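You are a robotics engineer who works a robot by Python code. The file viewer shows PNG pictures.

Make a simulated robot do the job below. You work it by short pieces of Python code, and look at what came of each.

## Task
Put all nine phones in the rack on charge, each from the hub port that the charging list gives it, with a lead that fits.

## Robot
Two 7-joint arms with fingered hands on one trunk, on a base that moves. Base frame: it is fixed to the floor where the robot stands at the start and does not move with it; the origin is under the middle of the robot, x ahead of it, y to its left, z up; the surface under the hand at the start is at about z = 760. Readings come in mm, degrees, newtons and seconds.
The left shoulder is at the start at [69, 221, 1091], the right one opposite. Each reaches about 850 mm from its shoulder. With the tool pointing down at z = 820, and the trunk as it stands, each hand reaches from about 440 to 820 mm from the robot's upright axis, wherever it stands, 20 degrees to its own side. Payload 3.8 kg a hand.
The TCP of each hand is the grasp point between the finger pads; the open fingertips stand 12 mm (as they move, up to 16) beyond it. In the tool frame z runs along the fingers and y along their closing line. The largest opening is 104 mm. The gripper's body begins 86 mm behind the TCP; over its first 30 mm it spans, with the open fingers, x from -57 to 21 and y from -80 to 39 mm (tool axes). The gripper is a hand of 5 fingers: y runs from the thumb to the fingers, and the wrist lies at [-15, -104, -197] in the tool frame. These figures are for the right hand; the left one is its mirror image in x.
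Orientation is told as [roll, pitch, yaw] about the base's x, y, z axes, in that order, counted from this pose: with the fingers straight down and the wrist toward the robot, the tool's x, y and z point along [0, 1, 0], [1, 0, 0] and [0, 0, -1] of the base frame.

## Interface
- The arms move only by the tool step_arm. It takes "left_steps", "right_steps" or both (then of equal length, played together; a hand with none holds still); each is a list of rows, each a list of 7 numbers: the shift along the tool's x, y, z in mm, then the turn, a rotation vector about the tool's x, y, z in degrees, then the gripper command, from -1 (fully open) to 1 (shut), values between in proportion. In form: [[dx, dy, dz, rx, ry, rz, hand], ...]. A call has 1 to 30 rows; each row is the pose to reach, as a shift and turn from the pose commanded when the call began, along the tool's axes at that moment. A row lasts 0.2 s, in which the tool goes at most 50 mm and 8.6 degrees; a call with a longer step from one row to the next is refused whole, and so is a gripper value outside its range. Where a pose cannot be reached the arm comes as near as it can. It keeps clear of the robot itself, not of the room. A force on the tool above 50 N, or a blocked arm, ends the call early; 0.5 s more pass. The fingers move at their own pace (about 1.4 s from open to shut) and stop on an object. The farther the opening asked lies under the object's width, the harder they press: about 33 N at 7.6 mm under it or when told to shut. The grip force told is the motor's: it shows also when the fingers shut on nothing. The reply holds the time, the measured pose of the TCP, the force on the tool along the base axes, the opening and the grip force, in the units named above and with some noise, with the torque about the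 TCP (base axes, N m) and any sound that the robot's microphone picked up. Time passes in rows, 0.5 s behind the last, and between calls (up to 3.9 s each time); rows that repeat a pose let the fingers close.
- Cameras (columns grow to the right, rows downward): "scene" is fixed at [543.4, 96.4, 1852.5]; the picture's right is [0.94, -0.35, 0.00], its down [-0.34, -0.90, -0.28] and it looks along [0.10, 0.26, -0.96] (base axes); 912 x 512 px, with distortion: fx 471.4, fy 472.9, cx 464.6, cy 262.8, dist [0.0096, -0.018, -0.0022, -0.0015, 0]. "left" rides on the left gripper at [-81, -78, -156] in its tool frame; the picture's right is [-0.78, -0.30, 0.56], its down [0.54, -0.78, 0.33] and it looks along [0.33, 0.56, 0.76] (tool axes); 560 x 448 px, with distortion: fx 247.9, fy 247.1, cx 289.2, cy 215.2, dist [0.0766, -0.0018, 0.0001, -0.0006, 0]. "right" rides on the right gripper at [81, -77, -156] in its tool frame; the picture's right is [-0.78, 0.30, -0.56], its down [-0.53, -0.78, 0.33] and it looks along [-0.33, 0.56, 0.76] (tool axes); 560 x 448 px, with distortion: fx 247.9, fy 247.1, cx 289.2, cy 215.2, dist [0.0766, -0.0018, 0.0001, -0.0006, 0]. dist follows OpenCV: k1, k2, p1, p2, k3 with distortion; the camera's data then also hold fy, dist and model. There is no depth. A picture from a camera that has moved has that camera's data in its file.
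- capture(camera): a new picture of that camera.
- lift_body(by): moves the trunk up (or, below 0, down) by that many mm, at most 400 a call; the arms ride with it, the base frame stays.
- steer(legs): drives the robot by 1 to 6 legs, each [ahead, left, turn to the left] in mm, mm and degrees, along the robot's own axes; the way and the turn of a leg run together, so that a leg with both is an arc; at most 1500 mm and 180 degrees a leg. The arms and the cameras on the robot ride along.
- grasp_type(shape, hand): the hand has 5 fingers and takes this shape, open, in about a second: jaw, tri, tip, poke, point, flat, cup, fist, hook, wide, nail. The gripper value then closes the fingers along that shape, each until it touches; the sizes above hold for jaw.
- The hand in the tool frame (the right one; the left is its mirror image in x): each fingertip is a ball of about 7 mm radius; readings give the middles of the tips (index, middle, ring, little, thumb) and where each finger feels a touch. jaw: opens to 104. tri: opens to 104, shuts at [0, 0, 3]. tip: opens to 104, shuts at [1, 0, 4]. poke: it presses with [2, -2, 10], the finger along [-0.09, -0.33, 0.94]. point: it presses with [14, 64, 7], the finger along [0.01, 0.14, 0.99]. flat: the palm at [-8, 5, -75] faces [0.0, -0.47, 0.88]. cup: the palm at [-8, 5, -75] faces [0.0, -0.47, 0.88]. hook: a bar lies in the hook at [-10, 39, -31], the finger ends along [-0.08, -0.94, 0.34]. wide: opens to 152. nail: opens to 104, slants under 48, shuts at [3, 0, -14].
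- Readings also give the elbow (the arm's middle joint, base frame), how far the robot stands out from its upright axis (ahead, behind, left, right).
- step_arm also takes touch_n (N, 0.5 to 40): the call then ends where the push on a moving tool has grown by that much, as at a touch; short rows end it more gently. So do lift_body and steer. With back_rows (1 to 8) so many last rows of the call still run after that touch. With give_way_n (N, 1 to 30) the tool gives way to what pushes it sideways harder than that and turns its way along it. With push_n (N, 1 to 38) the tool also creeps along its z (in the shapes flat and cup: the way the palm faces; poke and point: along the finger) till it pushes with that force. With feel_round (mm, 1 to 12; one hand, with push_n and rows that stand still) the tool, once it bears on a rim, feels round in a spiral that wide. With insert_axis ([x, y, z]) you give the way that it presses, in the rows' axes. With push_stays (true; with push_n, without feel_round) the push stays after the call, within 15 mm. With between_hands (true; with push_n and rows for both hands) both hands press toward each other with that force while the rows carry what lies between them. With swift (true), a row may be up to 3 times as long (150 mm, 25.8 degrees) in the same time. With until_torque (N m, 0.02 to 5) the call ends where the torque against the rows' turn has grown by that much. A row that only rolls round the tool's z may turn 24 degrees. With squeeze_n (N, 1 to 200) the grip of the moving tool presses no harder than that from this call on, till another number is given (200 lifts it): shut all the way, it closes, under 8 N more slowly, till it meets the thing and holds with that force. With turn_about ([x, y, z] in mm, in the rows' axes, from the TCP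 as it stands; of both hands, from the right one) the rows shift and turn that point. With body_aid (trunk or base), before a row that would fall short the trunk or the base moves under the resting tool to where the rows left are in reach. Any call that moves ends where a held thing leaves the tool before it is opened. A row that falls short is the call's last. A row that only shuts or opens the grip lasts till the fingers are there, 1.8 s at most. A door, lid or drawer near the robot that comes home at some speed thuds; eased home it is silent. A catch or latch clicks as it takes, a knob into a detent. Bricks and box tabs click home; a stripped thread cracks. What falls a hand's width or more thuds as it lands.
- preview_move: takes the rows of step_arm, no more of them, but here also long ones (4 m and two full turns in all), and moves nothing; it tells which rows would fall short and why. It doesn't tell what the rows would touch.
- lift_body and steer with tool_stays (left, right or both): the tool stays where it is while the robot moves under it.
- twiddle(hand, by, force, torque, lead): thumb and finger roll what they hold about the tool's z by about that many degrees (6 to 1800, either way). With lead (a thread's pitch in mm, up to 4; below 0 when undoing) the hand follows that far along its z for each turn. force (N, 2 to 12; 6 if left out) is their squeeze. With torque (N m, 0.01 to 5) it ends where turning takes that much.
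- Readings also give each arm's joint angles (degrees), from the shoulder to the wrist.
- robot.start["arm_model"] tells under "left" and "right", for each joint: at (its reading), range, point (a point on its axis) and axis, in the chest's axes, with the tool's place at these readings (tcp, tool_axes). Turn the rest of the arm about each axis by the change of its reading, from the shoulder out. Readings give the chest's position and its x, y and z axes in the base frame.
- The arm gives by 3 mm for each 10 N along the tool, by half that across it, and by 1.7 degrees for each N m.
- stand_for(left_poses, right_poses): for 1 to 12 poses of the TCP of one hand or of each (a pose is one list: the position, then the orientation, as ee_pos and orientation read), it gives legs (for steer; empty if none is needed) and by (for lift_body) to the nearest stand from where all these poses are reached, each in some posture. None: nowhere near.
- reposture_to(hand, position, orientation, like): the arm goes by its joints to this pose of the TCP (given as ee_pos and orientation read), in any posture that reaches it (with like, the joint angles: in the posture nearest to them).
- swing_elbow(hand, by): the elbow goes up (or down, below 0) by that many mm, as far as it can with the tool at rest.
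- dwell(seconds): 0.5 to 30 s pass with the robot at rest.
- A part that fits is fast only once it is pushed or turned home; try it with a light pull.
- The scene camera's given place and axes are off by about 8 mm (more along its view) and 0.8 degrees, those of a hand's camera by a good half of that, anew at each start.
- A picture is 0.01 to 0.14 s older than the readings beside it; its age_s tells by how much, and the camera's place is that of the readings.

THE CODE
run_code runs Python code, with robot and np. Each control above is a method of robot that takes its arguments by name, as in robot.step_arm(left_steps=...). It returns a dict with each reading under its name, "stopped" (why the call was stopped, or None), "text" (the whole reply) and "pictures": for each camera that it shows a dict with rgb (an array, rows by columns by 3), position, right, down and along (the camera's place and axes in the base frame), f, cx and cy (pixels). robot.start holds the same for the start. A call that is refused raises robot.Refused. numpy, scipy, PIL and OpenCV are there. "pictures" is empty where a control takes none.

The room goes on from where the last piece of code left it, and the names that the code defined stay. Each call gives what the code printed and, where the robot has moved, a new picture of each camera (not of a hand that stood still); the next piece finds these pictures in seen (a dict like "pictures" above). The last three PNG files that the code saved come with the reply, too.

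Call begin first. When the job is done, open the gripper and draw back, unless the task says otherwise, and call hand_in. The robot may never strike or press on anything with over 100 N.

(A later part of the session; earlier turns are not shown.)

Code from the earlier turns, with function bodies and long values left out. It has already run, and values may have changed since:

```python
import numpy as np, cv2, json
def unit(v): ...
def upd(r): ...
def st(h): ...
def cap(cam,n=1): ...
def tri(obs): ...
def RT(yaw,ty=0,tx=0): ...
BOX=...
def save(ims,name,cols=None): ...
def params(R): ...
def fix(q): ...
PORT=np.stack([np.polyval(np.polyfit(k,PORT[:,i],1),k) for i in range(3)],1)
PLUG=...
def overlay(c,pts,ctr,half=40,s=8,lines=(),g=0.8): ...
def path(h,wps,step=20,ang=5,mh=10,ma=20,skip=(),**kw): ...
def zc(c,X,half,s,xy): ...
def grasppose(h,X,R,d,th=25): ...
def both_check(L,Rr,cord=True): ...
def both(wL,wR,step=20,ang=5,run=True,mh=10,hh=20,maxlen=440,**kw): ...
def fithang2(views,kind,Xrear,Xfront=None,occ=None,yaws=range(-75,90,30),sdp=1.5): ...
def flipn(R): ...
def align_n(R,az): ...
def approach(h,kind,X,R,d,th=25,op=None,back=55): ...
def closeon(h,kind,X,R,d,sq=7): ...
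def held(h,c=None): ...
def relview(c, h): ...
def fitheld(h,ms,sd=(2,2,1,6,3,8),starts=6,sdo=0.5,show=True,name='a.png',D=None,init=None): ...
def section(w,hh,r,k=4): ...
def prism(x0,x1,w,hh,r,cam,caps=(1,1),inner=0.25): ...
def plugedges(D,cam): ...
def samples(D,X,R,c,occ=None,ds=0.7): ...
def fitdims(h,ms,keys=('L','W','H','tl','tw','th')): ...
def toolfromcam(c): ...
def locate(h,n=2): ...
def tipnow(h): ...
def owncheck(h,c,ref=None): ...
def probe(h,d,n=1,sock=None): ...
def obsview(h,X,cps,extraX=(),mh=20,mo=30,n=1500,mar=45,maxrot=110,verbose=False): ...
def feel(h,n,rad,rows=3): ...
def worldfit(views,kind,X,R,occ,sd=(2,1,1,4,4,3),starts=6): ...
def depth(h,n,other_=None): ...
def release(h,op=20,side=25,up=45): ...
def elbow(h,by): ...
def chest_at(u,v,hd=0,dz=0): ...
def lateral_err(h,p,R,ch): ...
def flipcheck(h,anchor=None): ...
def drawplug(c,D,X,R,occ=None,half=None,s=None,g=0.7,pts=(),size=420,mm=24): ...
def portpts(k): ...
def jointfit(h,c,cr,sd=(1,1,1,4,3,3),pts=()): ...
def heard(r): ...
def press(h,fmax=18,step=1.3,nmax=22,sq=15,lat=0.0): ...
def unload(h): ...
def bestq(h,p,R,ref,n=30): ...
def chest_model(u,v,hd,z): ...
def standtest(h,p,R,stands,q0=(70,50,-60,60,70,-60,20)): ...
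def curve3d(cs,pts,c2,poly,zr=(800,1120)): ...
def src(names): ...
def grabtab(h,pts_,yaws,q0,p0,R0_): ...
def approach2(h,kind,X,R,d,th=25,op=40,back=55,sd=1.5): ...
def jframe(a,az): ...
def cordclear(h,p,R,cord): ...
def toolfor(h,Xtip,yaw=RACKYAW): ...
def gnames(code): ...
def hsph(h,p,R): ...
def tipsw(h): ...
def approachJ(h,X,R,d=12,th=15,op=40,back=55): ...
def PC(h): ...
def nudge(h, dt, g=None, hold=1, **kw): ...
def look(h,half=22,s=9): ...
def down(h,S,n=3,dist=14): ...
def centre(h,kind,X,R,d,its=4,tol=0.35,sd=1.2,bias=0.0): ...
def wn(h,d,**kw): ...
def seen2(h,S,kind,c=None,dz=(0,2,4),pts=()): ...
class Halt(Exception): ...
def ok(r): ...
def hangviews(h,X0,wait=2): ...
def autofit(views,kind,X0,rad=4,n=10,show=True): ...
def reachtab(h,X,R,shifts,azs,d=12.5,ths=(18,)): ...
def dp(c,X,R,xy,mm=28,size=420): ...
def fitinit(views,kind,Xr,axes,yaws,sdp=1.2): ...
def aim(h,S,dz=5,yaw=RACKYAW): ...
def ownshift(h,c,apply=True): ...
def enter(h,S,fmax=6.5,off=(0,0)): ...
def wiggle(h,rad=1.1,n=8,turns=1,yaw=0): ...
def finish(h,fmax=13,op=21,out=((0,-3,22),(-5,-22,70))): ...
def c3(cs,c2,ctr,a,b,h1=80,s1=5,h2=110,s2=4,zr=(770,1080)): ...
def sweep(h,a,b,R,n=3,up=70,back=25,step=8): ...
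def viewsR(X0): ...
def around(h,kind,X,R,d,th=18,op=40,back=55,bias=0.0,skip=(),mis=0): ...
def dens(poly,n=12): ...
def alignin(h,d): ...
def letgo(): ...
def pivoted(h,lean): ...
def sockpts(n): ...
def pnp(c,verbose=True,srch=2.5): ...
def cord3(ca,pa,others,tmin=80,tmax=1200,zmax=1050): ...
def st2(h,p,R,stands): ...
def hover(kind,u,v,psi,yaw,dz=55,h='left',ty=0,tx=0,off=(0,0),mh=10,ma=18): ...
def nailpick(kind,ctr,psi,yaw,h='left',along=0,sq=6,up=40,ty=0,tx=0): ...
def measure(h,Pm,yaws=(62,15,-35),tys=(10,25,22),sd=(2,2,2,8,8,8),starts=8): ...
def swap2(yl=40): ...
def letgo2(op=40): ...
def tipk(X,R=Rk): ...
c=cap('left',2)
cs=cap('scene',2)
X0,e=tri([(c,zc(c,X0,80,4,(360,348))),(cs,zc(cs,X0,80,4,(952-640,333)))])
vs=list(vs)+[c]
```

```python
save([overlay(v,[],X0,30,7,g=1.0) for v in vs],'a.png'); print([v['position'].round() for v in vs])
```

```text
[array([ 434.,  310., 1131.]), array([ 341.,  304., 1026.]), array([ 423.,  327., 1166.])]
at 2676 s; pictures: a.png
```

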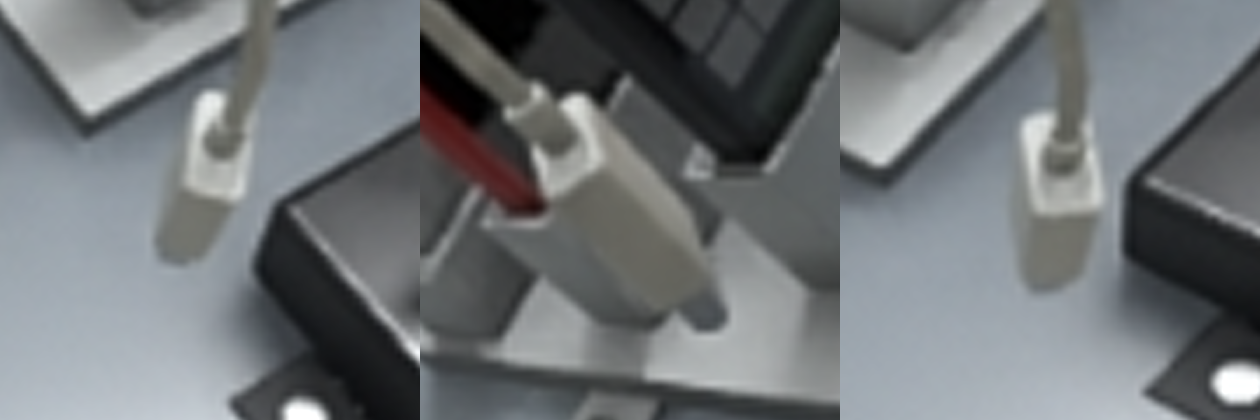

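```python
Xr,e=tri([(vs[0],zc(vs[0],X0,30,7,(219,147))),(vs[1],zc(vs[1],X0,30,7,(565-420,147))),(vs[2],zc(vs[2],X0,30,7,(1061-840,163)))]); print(Xr,e)
X,R=fitinit(vs,'A',Xr,[np.array([0,0,-1.]),unit(np.array([0.08,0,-1.])),unit(np.array([0,0.08,-1.]))],[35,45,55])
```

```text
[508.19 219.33 914.1 ] [1.8, 0.6, 2.0]
[(422, 'front [508.2 221.5 892.2] axis [-0.05  0.11 -0.99] yaw 43.3'), (422, 'front [508.2 221.5 892.2] axis [-0.05  0.11 -0.99] yaw 43.5'), (422, 'front [508.2 221.4 892.2] axis [-0.05  0.11 -0.99] yaw 43.4')]
at 2676 s; pictures: a.png
```

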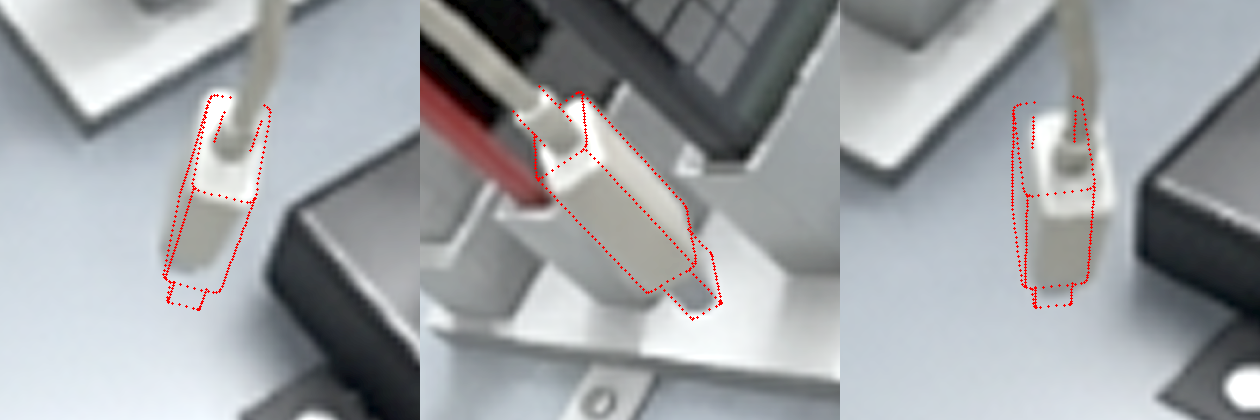

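```python
ims=[]
for i in range(4):
    upd(robot.dwell(seconds=0.7 if i<3 else 10)); v=cap('left'); ims.append(drawplug(v,PLUG['A'],X,R,mm=24))
vb=cap('left',2)
save(ims,'a.png')
```

```text
at 2689 s; pictures: scene, a.png
```

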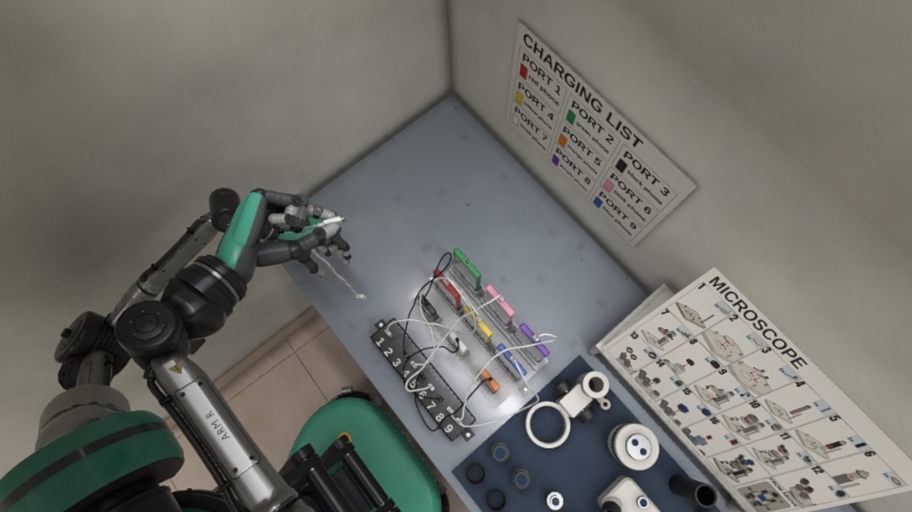

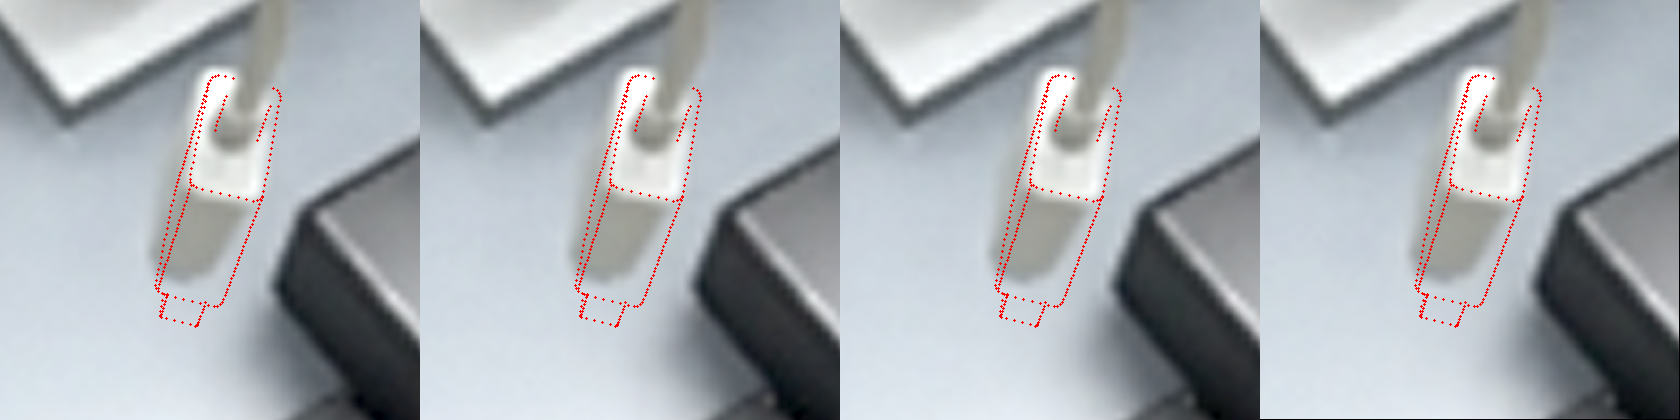

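```python
X,R=fitinit([vb,vs[1]],'A',Xr,[np.array([0,0,-1.]),unit(np.array([0.08,0,-1.])),unit(np.array([0,-0.08,-1.]))],[45,55])
Ra=align_n(R,45); pg,Rg=grasppose('left',X,Ra,15.5,18); print(pg,params(Rg))
ok(path('left',[(pg+Ra[:,1]*45+[0,0,8],Rg)],ma=15)); v3=cap('left',2); st('left')
X,R=fitinit([vb,vs[1],v3],'A',X-R[:,0]*23.6,[R[:,0],np.array([0,0,-1.])],[42,50,58])
```

```text
[(358, 'front [512.2 219.4 889.8] axis [ 0.08  0.04 -1.  ] yaw 43.1'), (357, 'front [512.1 219.4 889.9] axis [ 0.08  0.03 -1.  ] yaw 43.2'), (356, 'front [512.1 219.4 890. ] axis [ 0.08  0.03 -1.  ] yaw 42.9')]
[510.22 219.8  908.4 ] [ 41.37 -19.7   -5.12]
left p [481.51 252.25 915.  ] F [ 0.34 -0.23  0.1 ] gap 35.3 gf 0.1 tips [0.0, 24.9, 4.4] [-0.2, -25.7, 3.0] q [-21, 29, 10, 143, 7, -78, 64] elb [ 40. 311. 969.]
[(447, 'front [513.1 219.  889.3] axis [ 0.07  0.04 -1.  ] yaw 44.2'), (446, 'front [512.5 219.3 890.1] axis [ 0.04  0.06 -1.  ] yaw 43.5'), (446, 'front [512.5 219.3 890. ] axis [ 0.04  0.06 -1.  ] yaw 43.7')]
at 2692 s; pictures: scene, left, a.png
```

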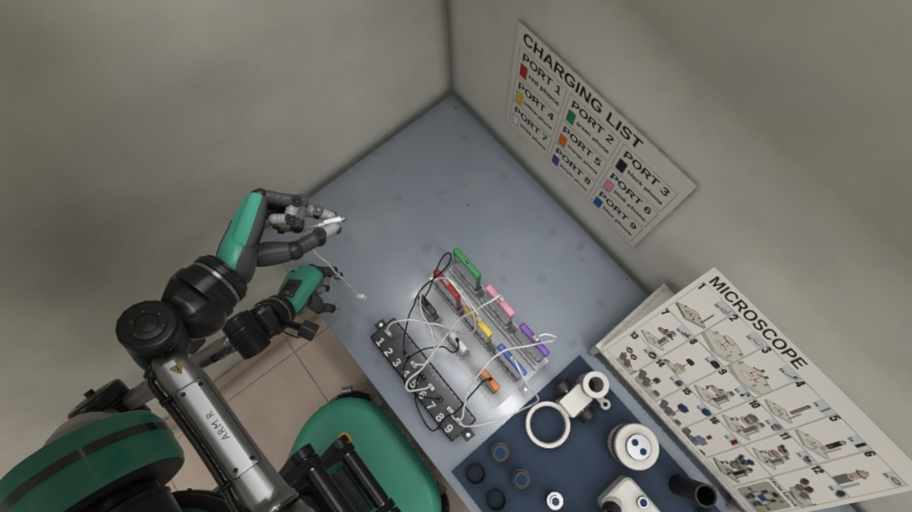

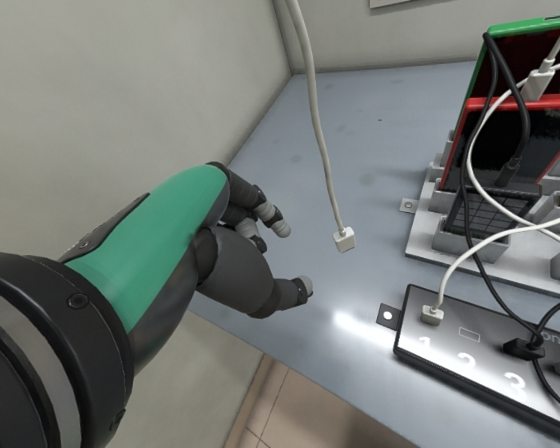

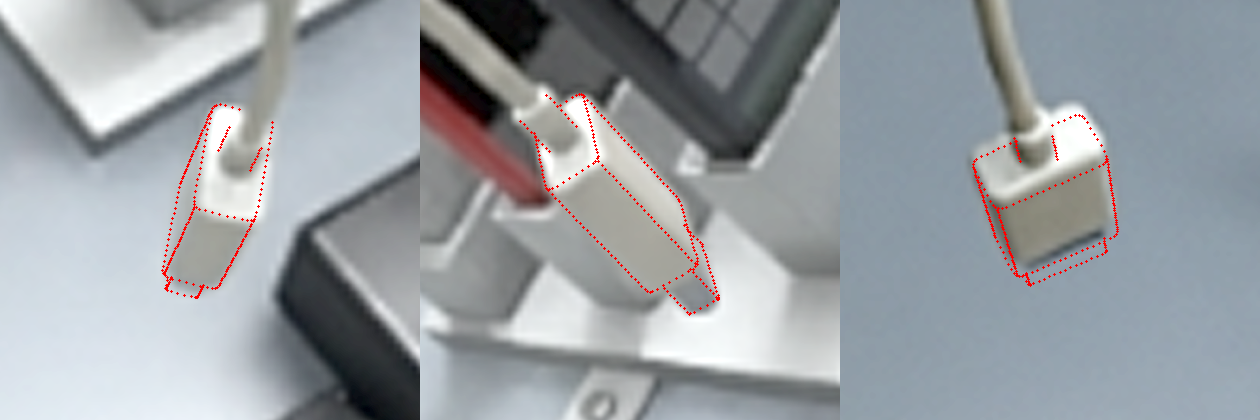

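```python
V3=[vb,vs[1],v3]
Xr,e=tri([(vb,dp(vb,X,R,(232,165))),(vs[1],dp(vs[1],X,R,(568-420,145))),(v3,dp(v3,X,R,(1038-840,152)))]); print(Xr,e)
X,R=fitinit(V3,'A',Xr,[unit(np.array([a,b,-1.])) for a,b in[(0.07,0.04),(0.12,0.06),(0.1,0.1),(0.14,0.0)]],[40,46],sdp=0.8)
```

```text
[511.79 218.45 912.31] [0.6, 0.7, 1.3]
[(448, 'front [513.2 219.  889.1] axis [ 0.06  0.04 -1.  ] yaw 44.5'), (447, 'front [513.1 219.1 889.1] axis [ 0.06  0.05 -1.  ] yaw 44.7'), (447, 'front [513.2 219.1 889. ] axis [ 0.06  0.04 -1.  ] yaw 44.2')]
at 2692 s; pictures: a.png
```

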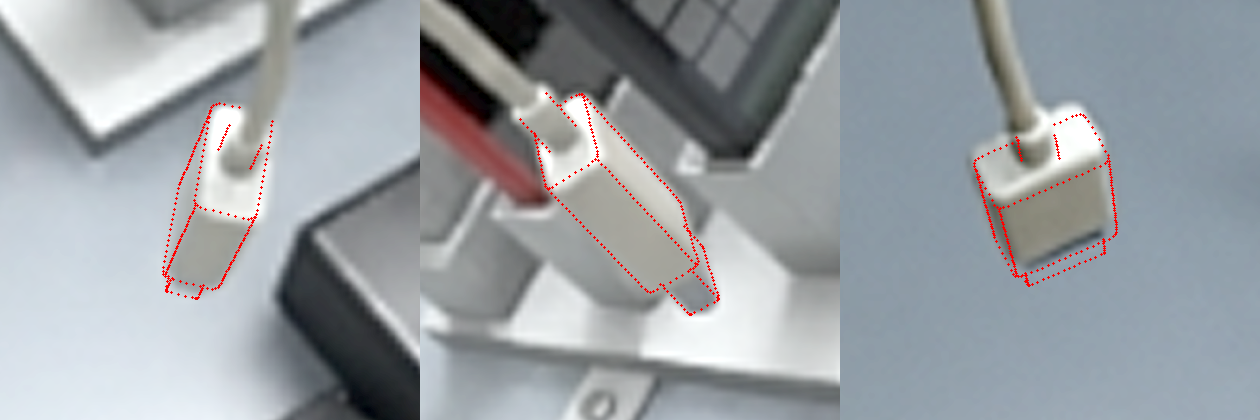

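```python
X=X+[0.3,0.8,0.5]
ims=around('left','A',X,align_n(R,44),14.8,th=18,back=45,mis=-4)
```

```text
grasp [511.99 220.09 907.47] [ 39.05 -18.46  -4.67]
in [-0.02 -0.52  0.68 -0.55 -0.73 -0.34] 0.74
off [-0.18 -0.55 -0.5 ] score 0.77
left p [512.91 220.08 907.7 ] F [-1.53 -0.41 -1.1 ] gap 29.1 gf 0.1 tips [-1.2, 20.3, 3.2] [0.1, -21.4, 2.6] q [-10, 30, 0, 137, 3, -82, 66] elb [ 88. 313. 960.]
at 2701 s; pictures: scene, left, a.png
```

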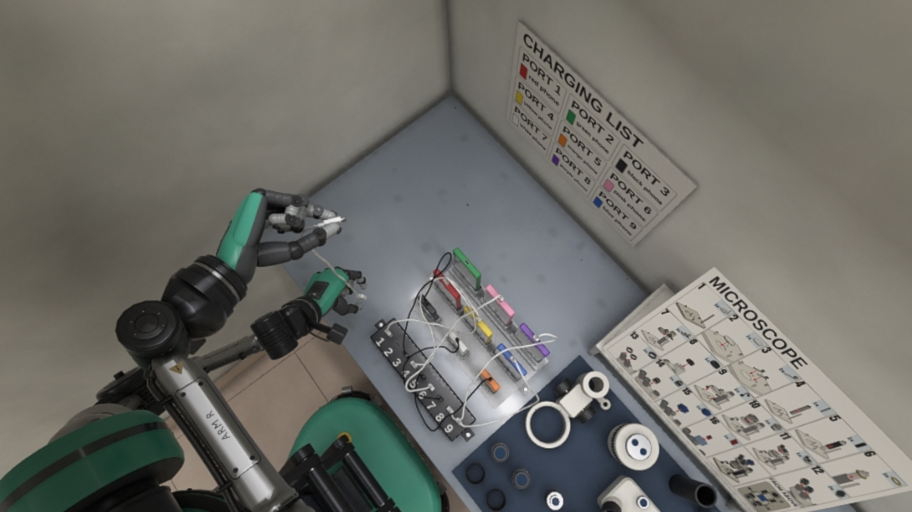

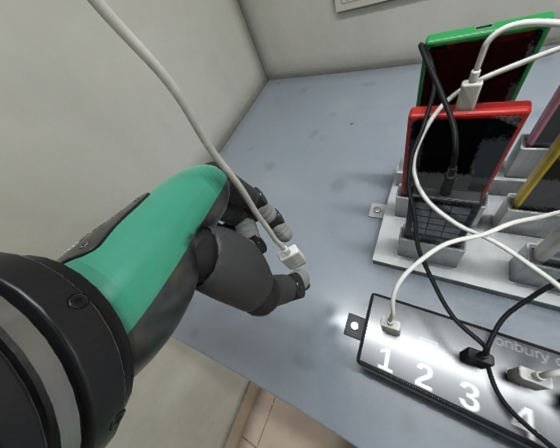

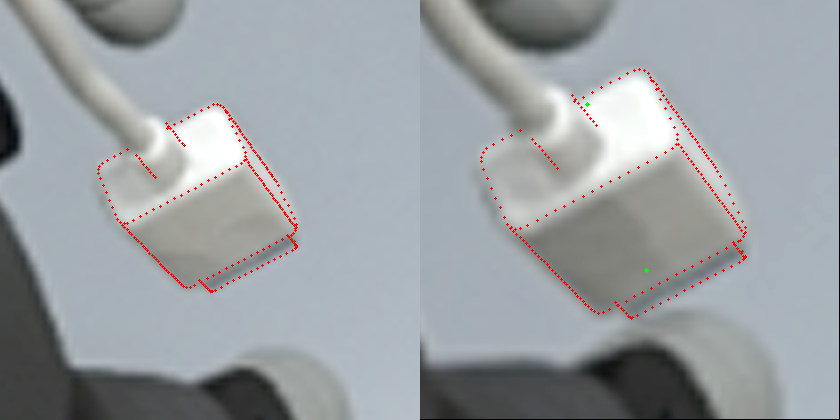

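```python
nudge('left',[0,0,0],g=1,hold=6,squeeze_n=7); alignin('left',14.8); st('left')
save([look('left')],'a.png')
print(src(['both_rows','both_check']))
```

```text
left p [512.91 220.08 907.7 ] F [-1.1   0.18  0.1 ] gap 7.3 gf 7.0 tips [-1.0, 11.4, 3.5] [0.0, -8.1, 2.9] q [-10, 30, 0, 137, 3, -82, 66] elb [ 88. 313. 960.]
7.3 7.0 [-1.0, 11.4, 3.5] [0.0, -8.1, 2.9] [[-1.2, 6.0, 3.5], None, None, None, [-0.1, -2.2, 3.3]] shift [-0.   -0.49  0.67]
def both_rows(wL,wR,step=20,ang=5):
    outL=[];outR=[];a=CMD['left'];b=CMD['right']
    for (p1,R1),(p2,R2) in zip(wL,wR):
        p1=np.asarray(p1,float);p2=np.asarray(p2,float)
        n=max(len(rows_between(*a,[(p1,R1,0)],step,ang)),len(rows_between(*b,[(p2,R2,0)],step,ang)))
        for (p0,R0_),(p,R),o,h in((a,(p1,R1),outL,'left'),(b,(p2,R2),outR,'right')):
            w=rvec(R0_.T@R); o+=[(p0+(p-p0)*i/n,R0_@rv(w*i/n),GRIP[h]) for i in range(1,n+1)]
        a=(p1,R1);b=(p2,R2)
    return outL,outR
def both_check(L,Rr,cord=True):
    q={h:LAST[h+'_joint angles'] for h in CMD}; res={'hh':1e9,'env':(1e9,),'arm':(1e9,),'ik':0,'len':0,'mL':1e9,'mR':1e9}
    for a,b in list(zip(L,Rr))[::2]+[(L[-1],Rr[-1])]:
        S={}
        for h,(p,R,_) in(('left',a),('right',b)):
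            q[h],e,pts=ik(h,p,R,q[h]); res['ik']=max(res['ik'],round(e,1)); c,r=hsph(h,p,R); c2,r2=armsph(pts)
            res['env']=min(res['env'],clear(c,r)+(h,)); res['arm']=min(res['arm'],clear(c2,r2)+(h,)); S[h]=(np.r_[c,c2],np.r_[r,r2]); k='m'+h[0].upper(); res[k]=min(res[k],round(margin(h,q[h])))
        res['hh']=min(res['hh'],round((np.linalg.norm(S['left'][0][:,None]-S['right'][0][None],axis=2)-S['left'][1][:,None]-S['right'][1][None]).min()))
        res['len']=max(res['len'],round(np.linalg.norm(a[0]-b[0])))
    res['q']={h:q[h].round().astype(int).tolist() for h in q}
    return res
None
at 2704 s; pictures: scene, left, a.png
```

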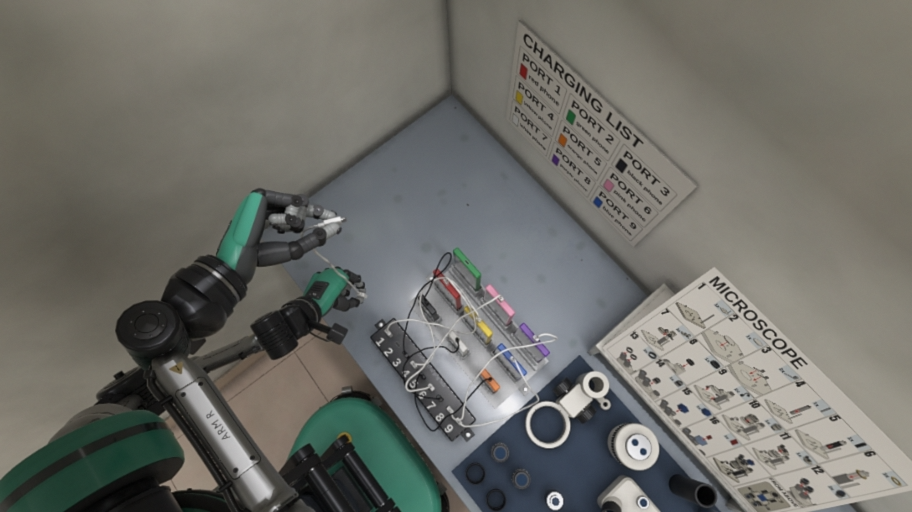

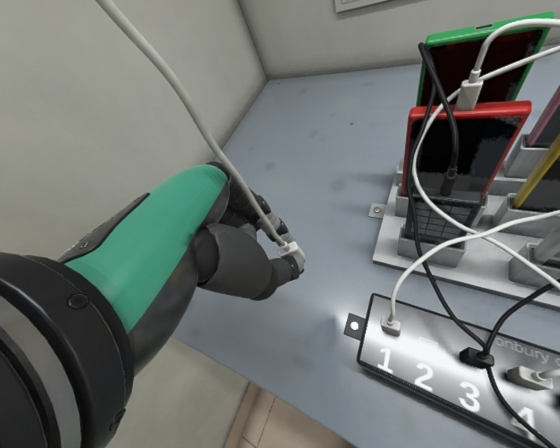

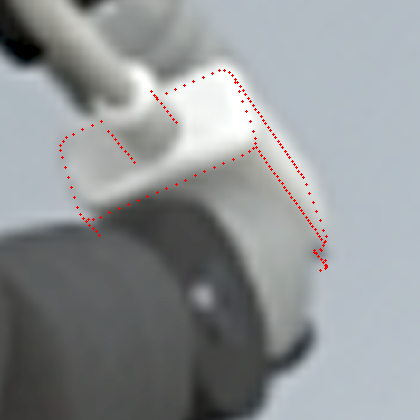

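```python
Pm=np.array([660,50,1190.])
wL=[(np.array([530,235,1000.]),RT(15,-18)),(np.array([590,200,1120.]),RT(-20,-15)),(Pm,RT(-55,-12))]
wR=[(np.array([570,110,1260.]),RT(60,-40)),(np.array([630,-10,1200.]),RT(40,-10,-25)),(Pm+[61,-110,-25],RT(20,0,-60))]
ok(both(wL,wR,step=16,ang=6,hh=12,maxlen=405)); st('left'); st('right')
r=measure('left',Pm)
```

```text
left p [ 658.1    51.26 1191.1 ] F [-0.03  0.22 -0.4 ] gap 7.3 gf 7.7 tips [-0.7, 10.3, 2.4] [0.0, -8.1, 2.9] q [81, 19, -27, 68, 73, -103, -14] elb [ 400.  246. 1170.]
right p [ 720.43  -62.41 1165.3 ] F [ 0.15 -0.48  0.5 ] gap 4.9 gf 7.2 tips [0.6, 8.6, 3.7] [0.4, -8.2, 2.3] q [77, 39, -76, 108, -16, -46, 87] elb [ 356. -438. 1143.]
fits [(-1284, [5.0, 1.2, 25.4]), (-1283, [5.0, 1.2, 25.4]), (-1280, [5.0, 1.2, 25.4])] delta [-0.34 -0.75 -0.14  1.69  0.68 -1.94] offs [-0.    0.13  0.26  0.11 -0.29  0.13  0.13  0.04 -0.16]
tip [ 4.96  1.22 25.44] axis [ 0.27 -0.01  0.96] n [-0.02  1.    0.02] pinch [-14.97   1.03  -0.44]
at 2716 s; pictures: scene, right, left, a.png
```

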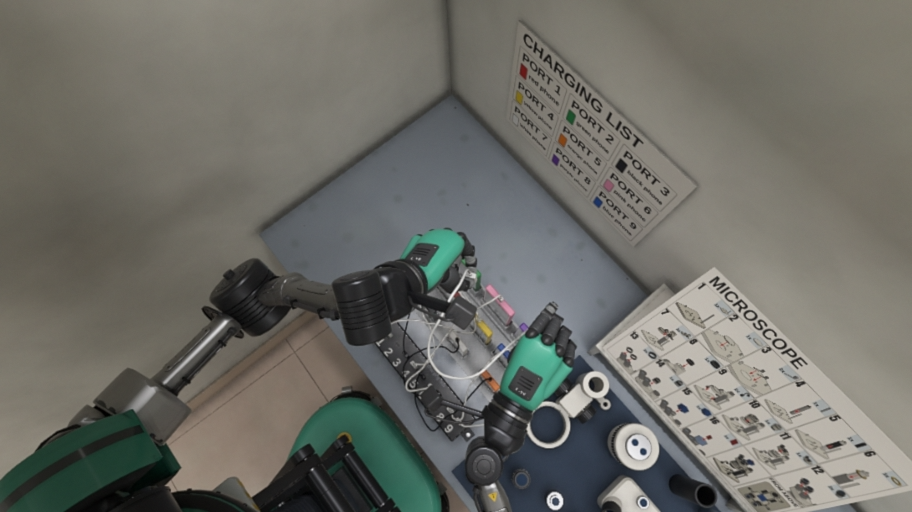

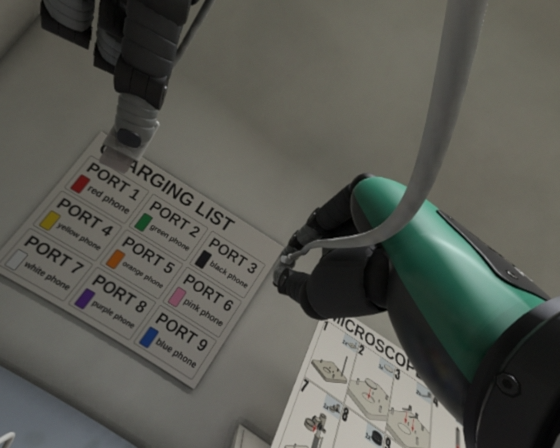

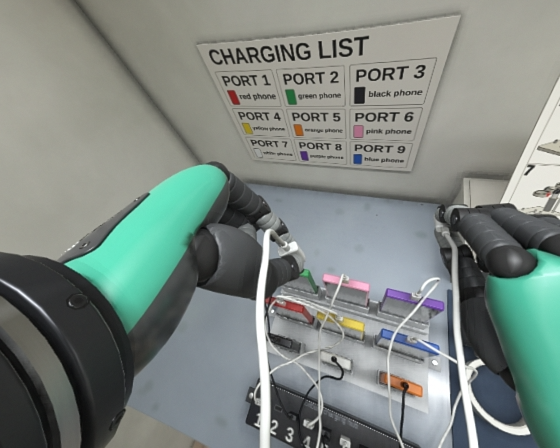

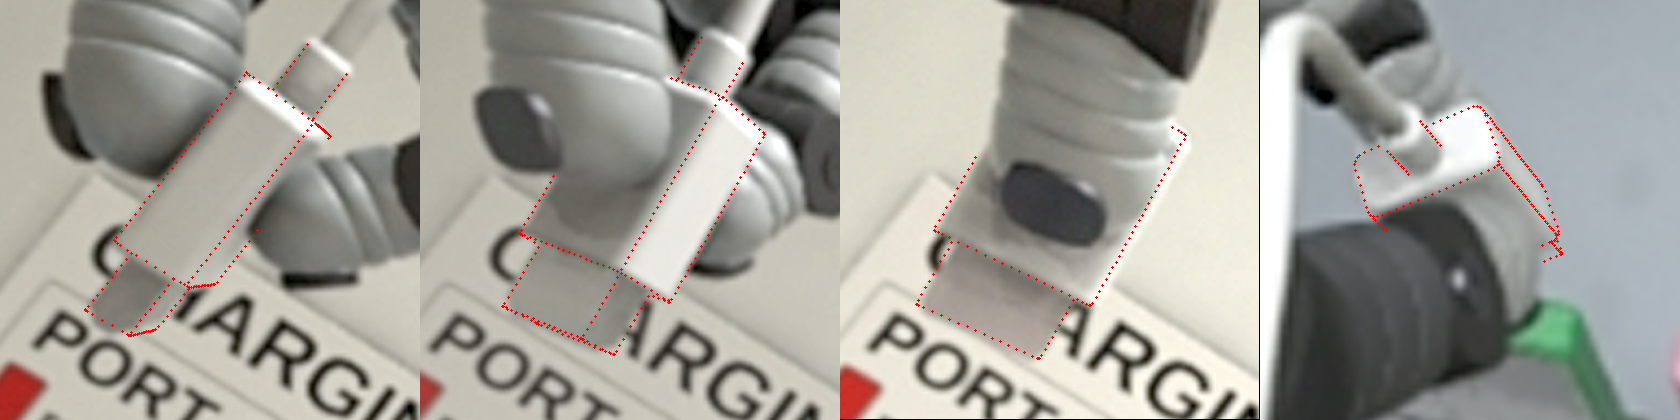

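```python
S=np.array(PORT[1]); print(S)
p,R=toolfor('left',S+[-10,5,160]); print(p,params(R))
ok(both([(np.array([570,110,1110.]),RT(15,-18)),(p,R)],[(np.array([660,-70,1140.]),RT(25,8,-35)),(np.array([590,-70,1070.]),RT(30,15,-10))],step=15,ang=6,maxlen=370))
st('left');st('right')
c=cap('left',2); cr=cap('right',2); cs=cap('scene',2); Q=S+[20,0,50]
save([overlay(c,[S],Q,80,4),overlay(cr,[S],Q,80,4),overlay(cs,[S],Q,80,4)],'a.png')
```

```text
[505.63 113.24 795.93]
[494.01 120.28 981.74] [  1.83 -15.66  -0.74]
left p [493.45 120.94 982.9 ] F [ 0.5  -0.07  1.5 ] gap 7.3 gf 7.3 tips [-0.7, 10.3, 2.4] [0.0, -8.1, 2.9] q [23, 72, -26, 140, 48, -68, 66] elb [ 179.  437. 1123.]
right p [ 588.3   -68.63 1069.7 ] F [-0.13 -0.38 -0.2 ] gap 4.9 gf 7.0 tips [0.6, 8.6, 3.7] [0.4, -8.2, 2.3] q [94, 48, -86, 114, 70, -49, 50] elb [ 340. -477. 1211.]
at 2721 s; pictures: scene, right, left, a.png
```

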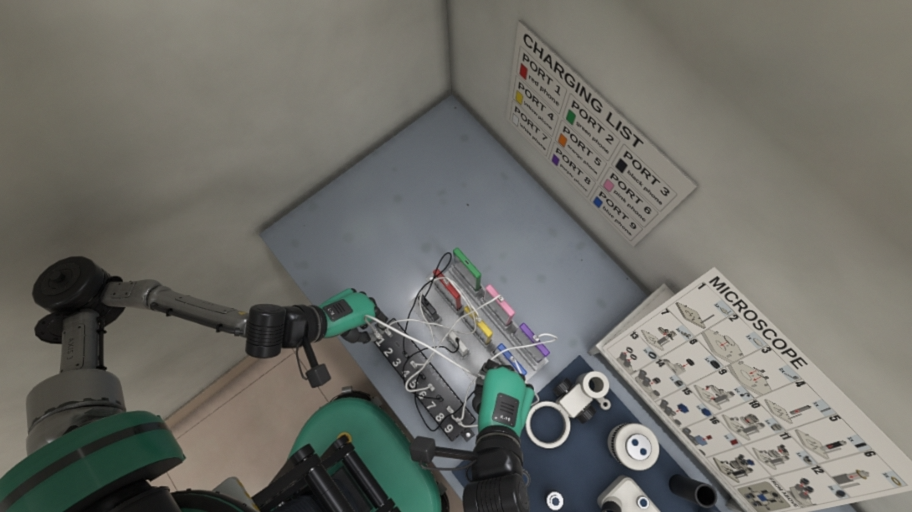

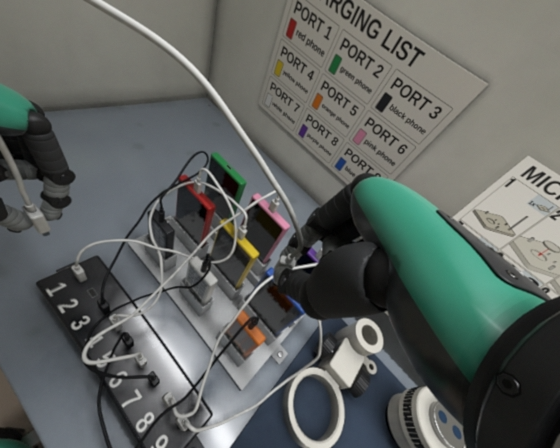

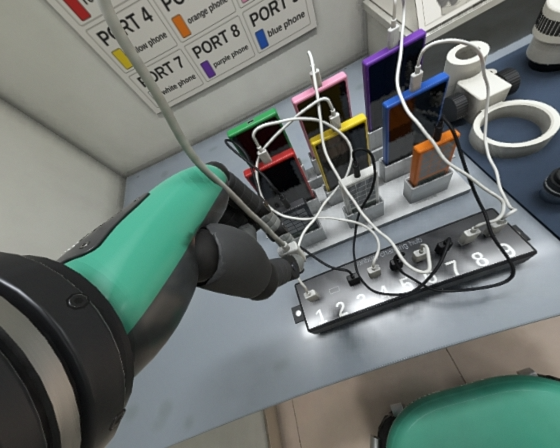

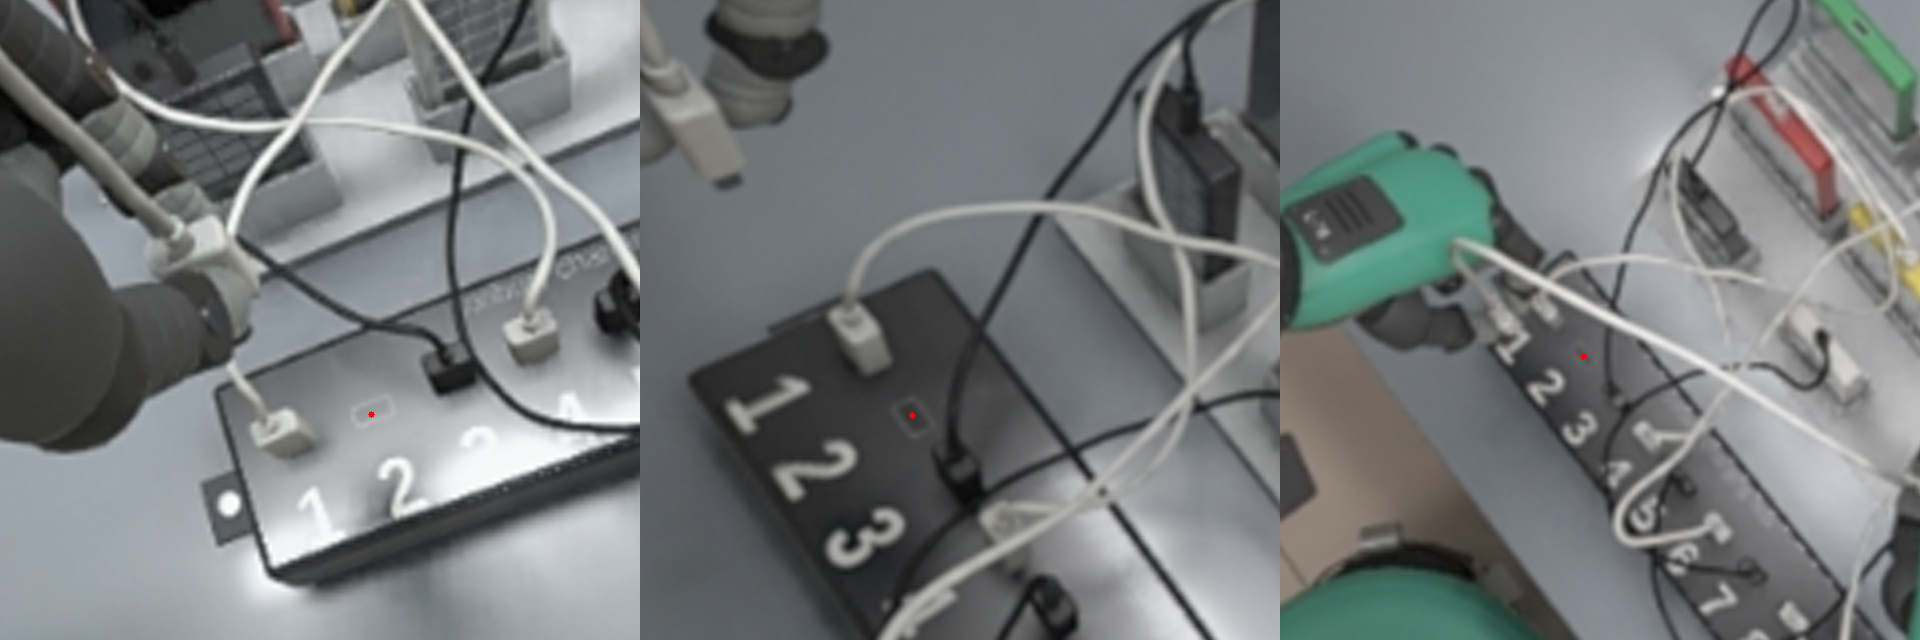

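```python
ok(path('left',[toolfor('left',S+[-22,0,90]),toolfor('left',S+[-20,-1,25]),toolfor('left',S+[-12,0,9]),toolfor('left',S+[0,0,7])],step=7,touch_n=5,mh=5))
st('left')
c=aim('left',S); ims=ownshift('left',c); cr=cap('right',2)
save([overlay(c,[S,tipnow('left')],S,35,6),overlay(cr,[S,tipnow('left')],S+[0,0,15],35,6)]+ims,'a.png')
```

```text
left p [502.27 115.02 829.2 ] F [-0.61 -0.21 -0.1 ] gap 7.3 gf 7.3 tips [-0.7, 10.3, 2.4] [-1.0, -8.3, 2.8] q [12, 60, -38, 126, 24, -53, 66] elb [ 164.  410. 1056.]
pnp [1, 2, 3, 7] [-0.37  0.3   0.37  0.02  0.01  0.04] rms 0.05
tip-sock [1.02 0.3  4.97]
own view: ref [-0.    0.01  0.46 -0.5  -0.    0.77] now [-0.    0.1   0.84 -0.12 -0.   -0.66]
at 2729 s; pictures: scene, left, a.png
```

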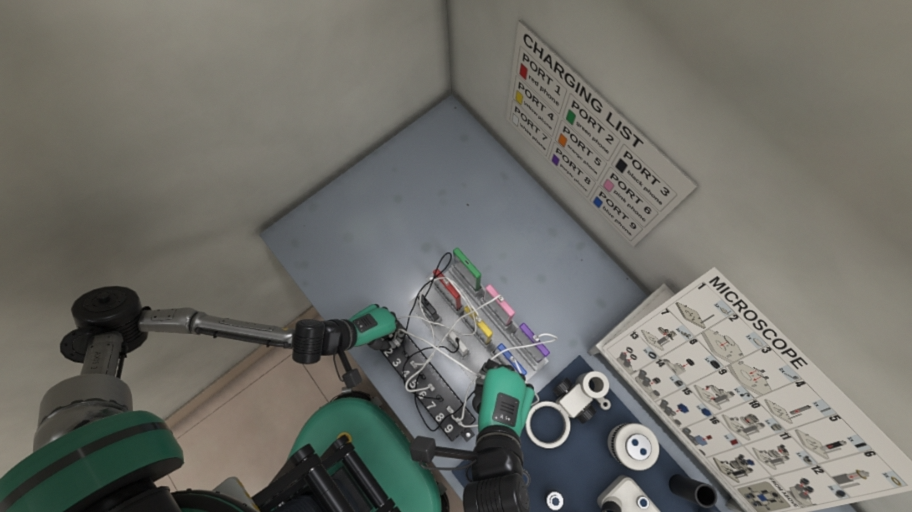

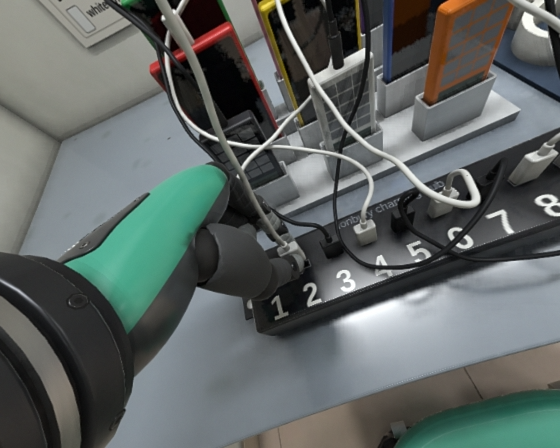

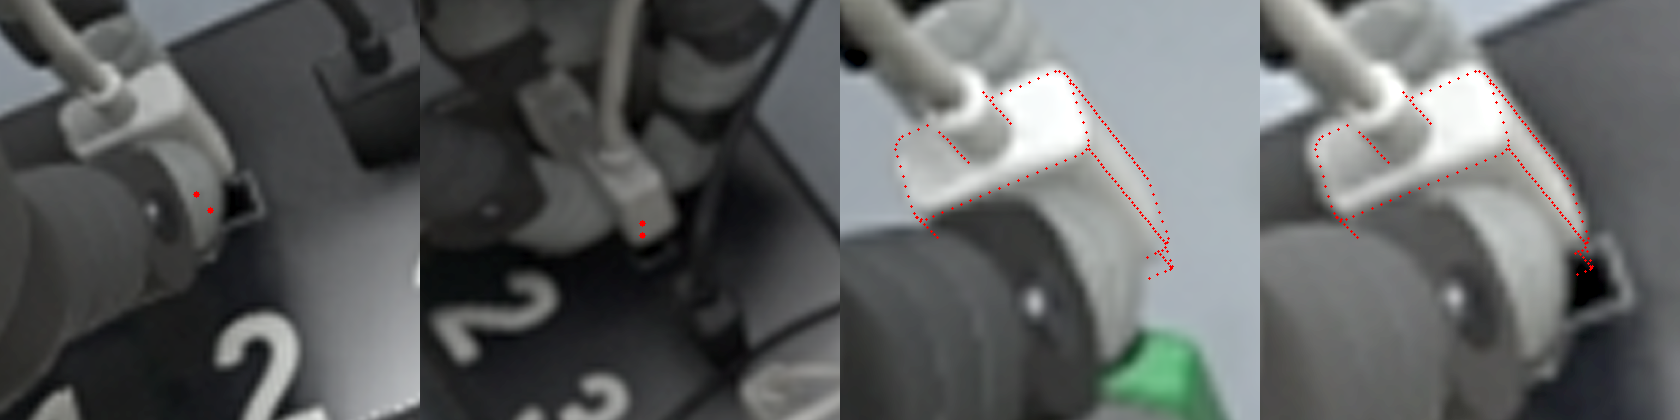

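```python
e,c=enter('left',S,fmax=6,off=(-0.3,-0.2))
cr=cap('right',2)
save([overlay(c,[S,tipnow('left')],S,35,6),overlay(cr,[],S+[0,0,15],35,6)]+ownshift('left',c),'a.png')
```

```text
pnp [1, 2, 3, 7] [ 0.06  0.08  0.45 -0.    0.01  0.05] rms 0.02
at [ 0.68 -0.46  2.34]
pnp [1, 2, 3, 7] [-0.71  0.22  0.07  0.02 -0.02  0.01] rms 0.03
[(822.3, 0.4), (822.5, 1.1), (820.6, 1.7), (820.0, 2.6), (819.0, 3.8), (818.6, 4.6), (818.2, 6.5)] F [-0.19  0.07  6.5 ] tip-sock [ 0.35 -0.32 -3.61]
own view: ref [-0.01  0.03  0.47 -0.55  0.    0.69] now [-0.01  0.05  1.69 -0.47 -0.   -0.31]
at 2734 s; pictures: scene, left, a.png
```

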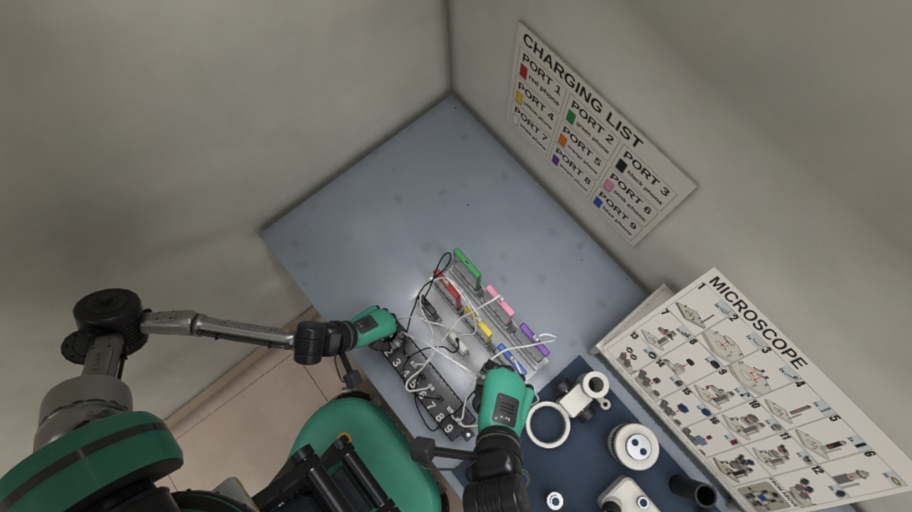

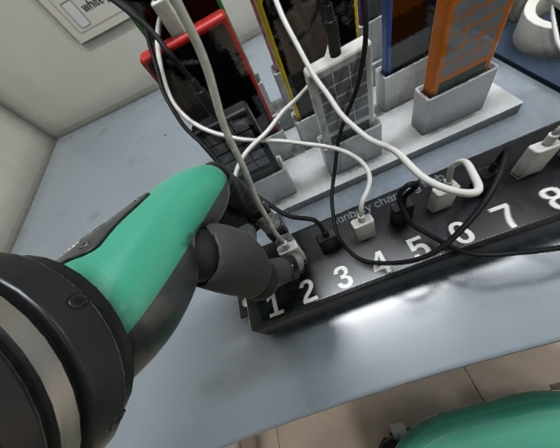

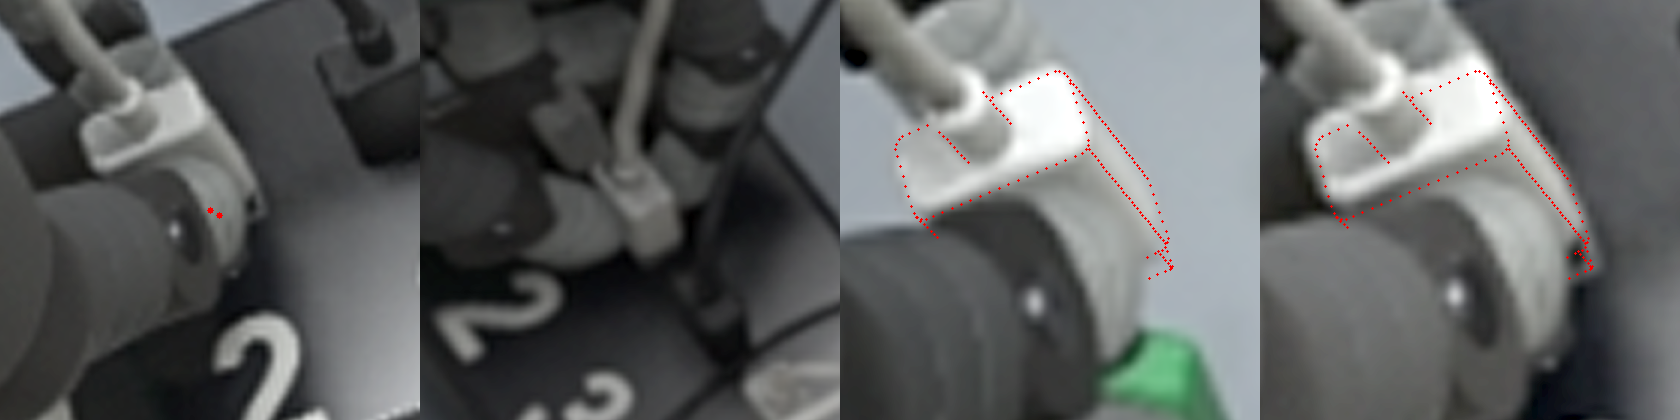

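```python
sn=press('left',fmax=15,sq=15,step=1.5,lat=0.0)
c=locate('left'); print('tip-sock',tipnow('left')-S); cr=cap('right',2)
save([overlay(c,[S],S,35,6),overlay(cr,[],S+[0,0,15],35,6)]+ownshift('left',c),'a.png')
```

```text
[(817.3, 5.8), (815.2, 7.6), (814.7, 9.5), (814.6, 11.1), (814.1, 13.2), (812.6, 10.6), (811.3, 11.2, 'heard: snap')] F [ 0.52  0.56 11.2 ] tips [-0.7, 10.3, 2.4] [-0.6, -6.2, 1.9] None
pnp [2, 3, 7] [-0.49 -0.13 -0.09  0.01 -0.02 -0.  ] rms 0.01
tip-sock [  0.17  -0.72 -10.67]
own view: ref [-0.    0.01  0.47 -0.55 -0.    0.77] now [-0.01  0.29  2.59  0.51 -0.    0.09]
at 2739 s; pictures: scene, left, a.png
```

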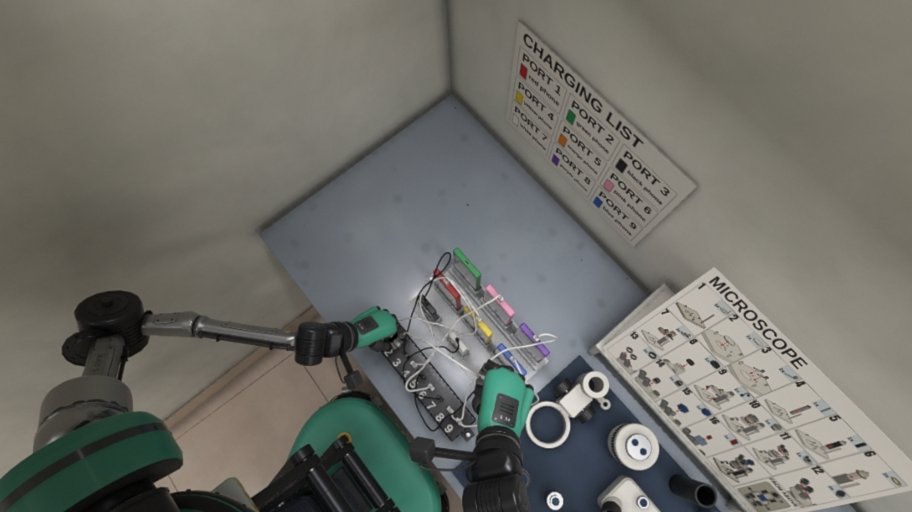

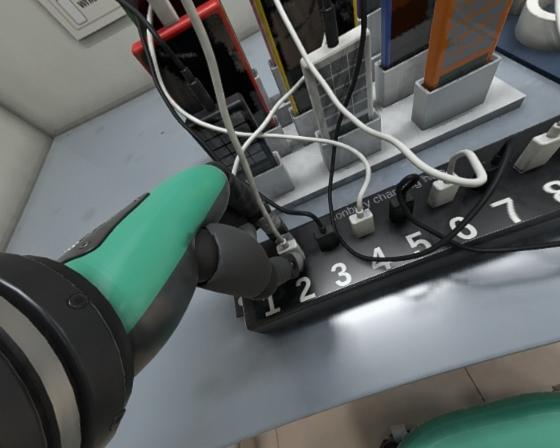

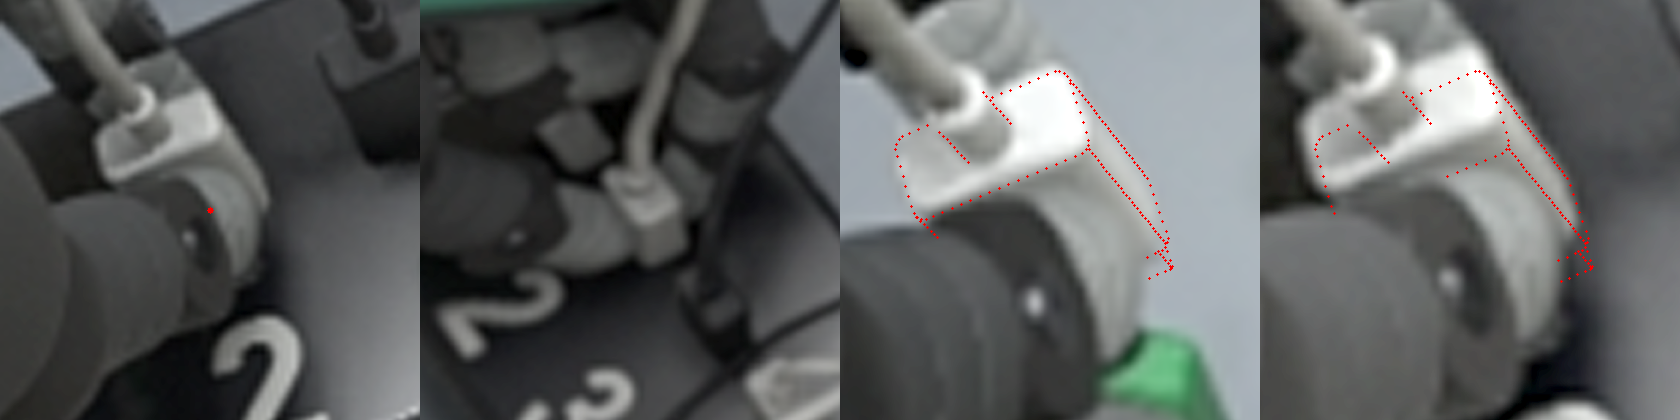

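```python
r=finish('left',fmax=12,out=((0,0,25),(-10,-6,70),(-15,-30,150)))
BOX['p2']=([501,105,760],[511,121,828])
c=cap('left',2); cr=cap('right',2); Q=S+[0,0,20]
save([overlay(c,[S],Q,70,5),overlay(cr,[S],Q,70,5)],'a.png')
```

```text
last push [-1.83  1.72 13.1 ]
F [ 0.65 -0.55 -1.4 ]
retreat None [0.26 0.44 0.7 ]
at 2749 s; pictures: scene, left, a.png
```

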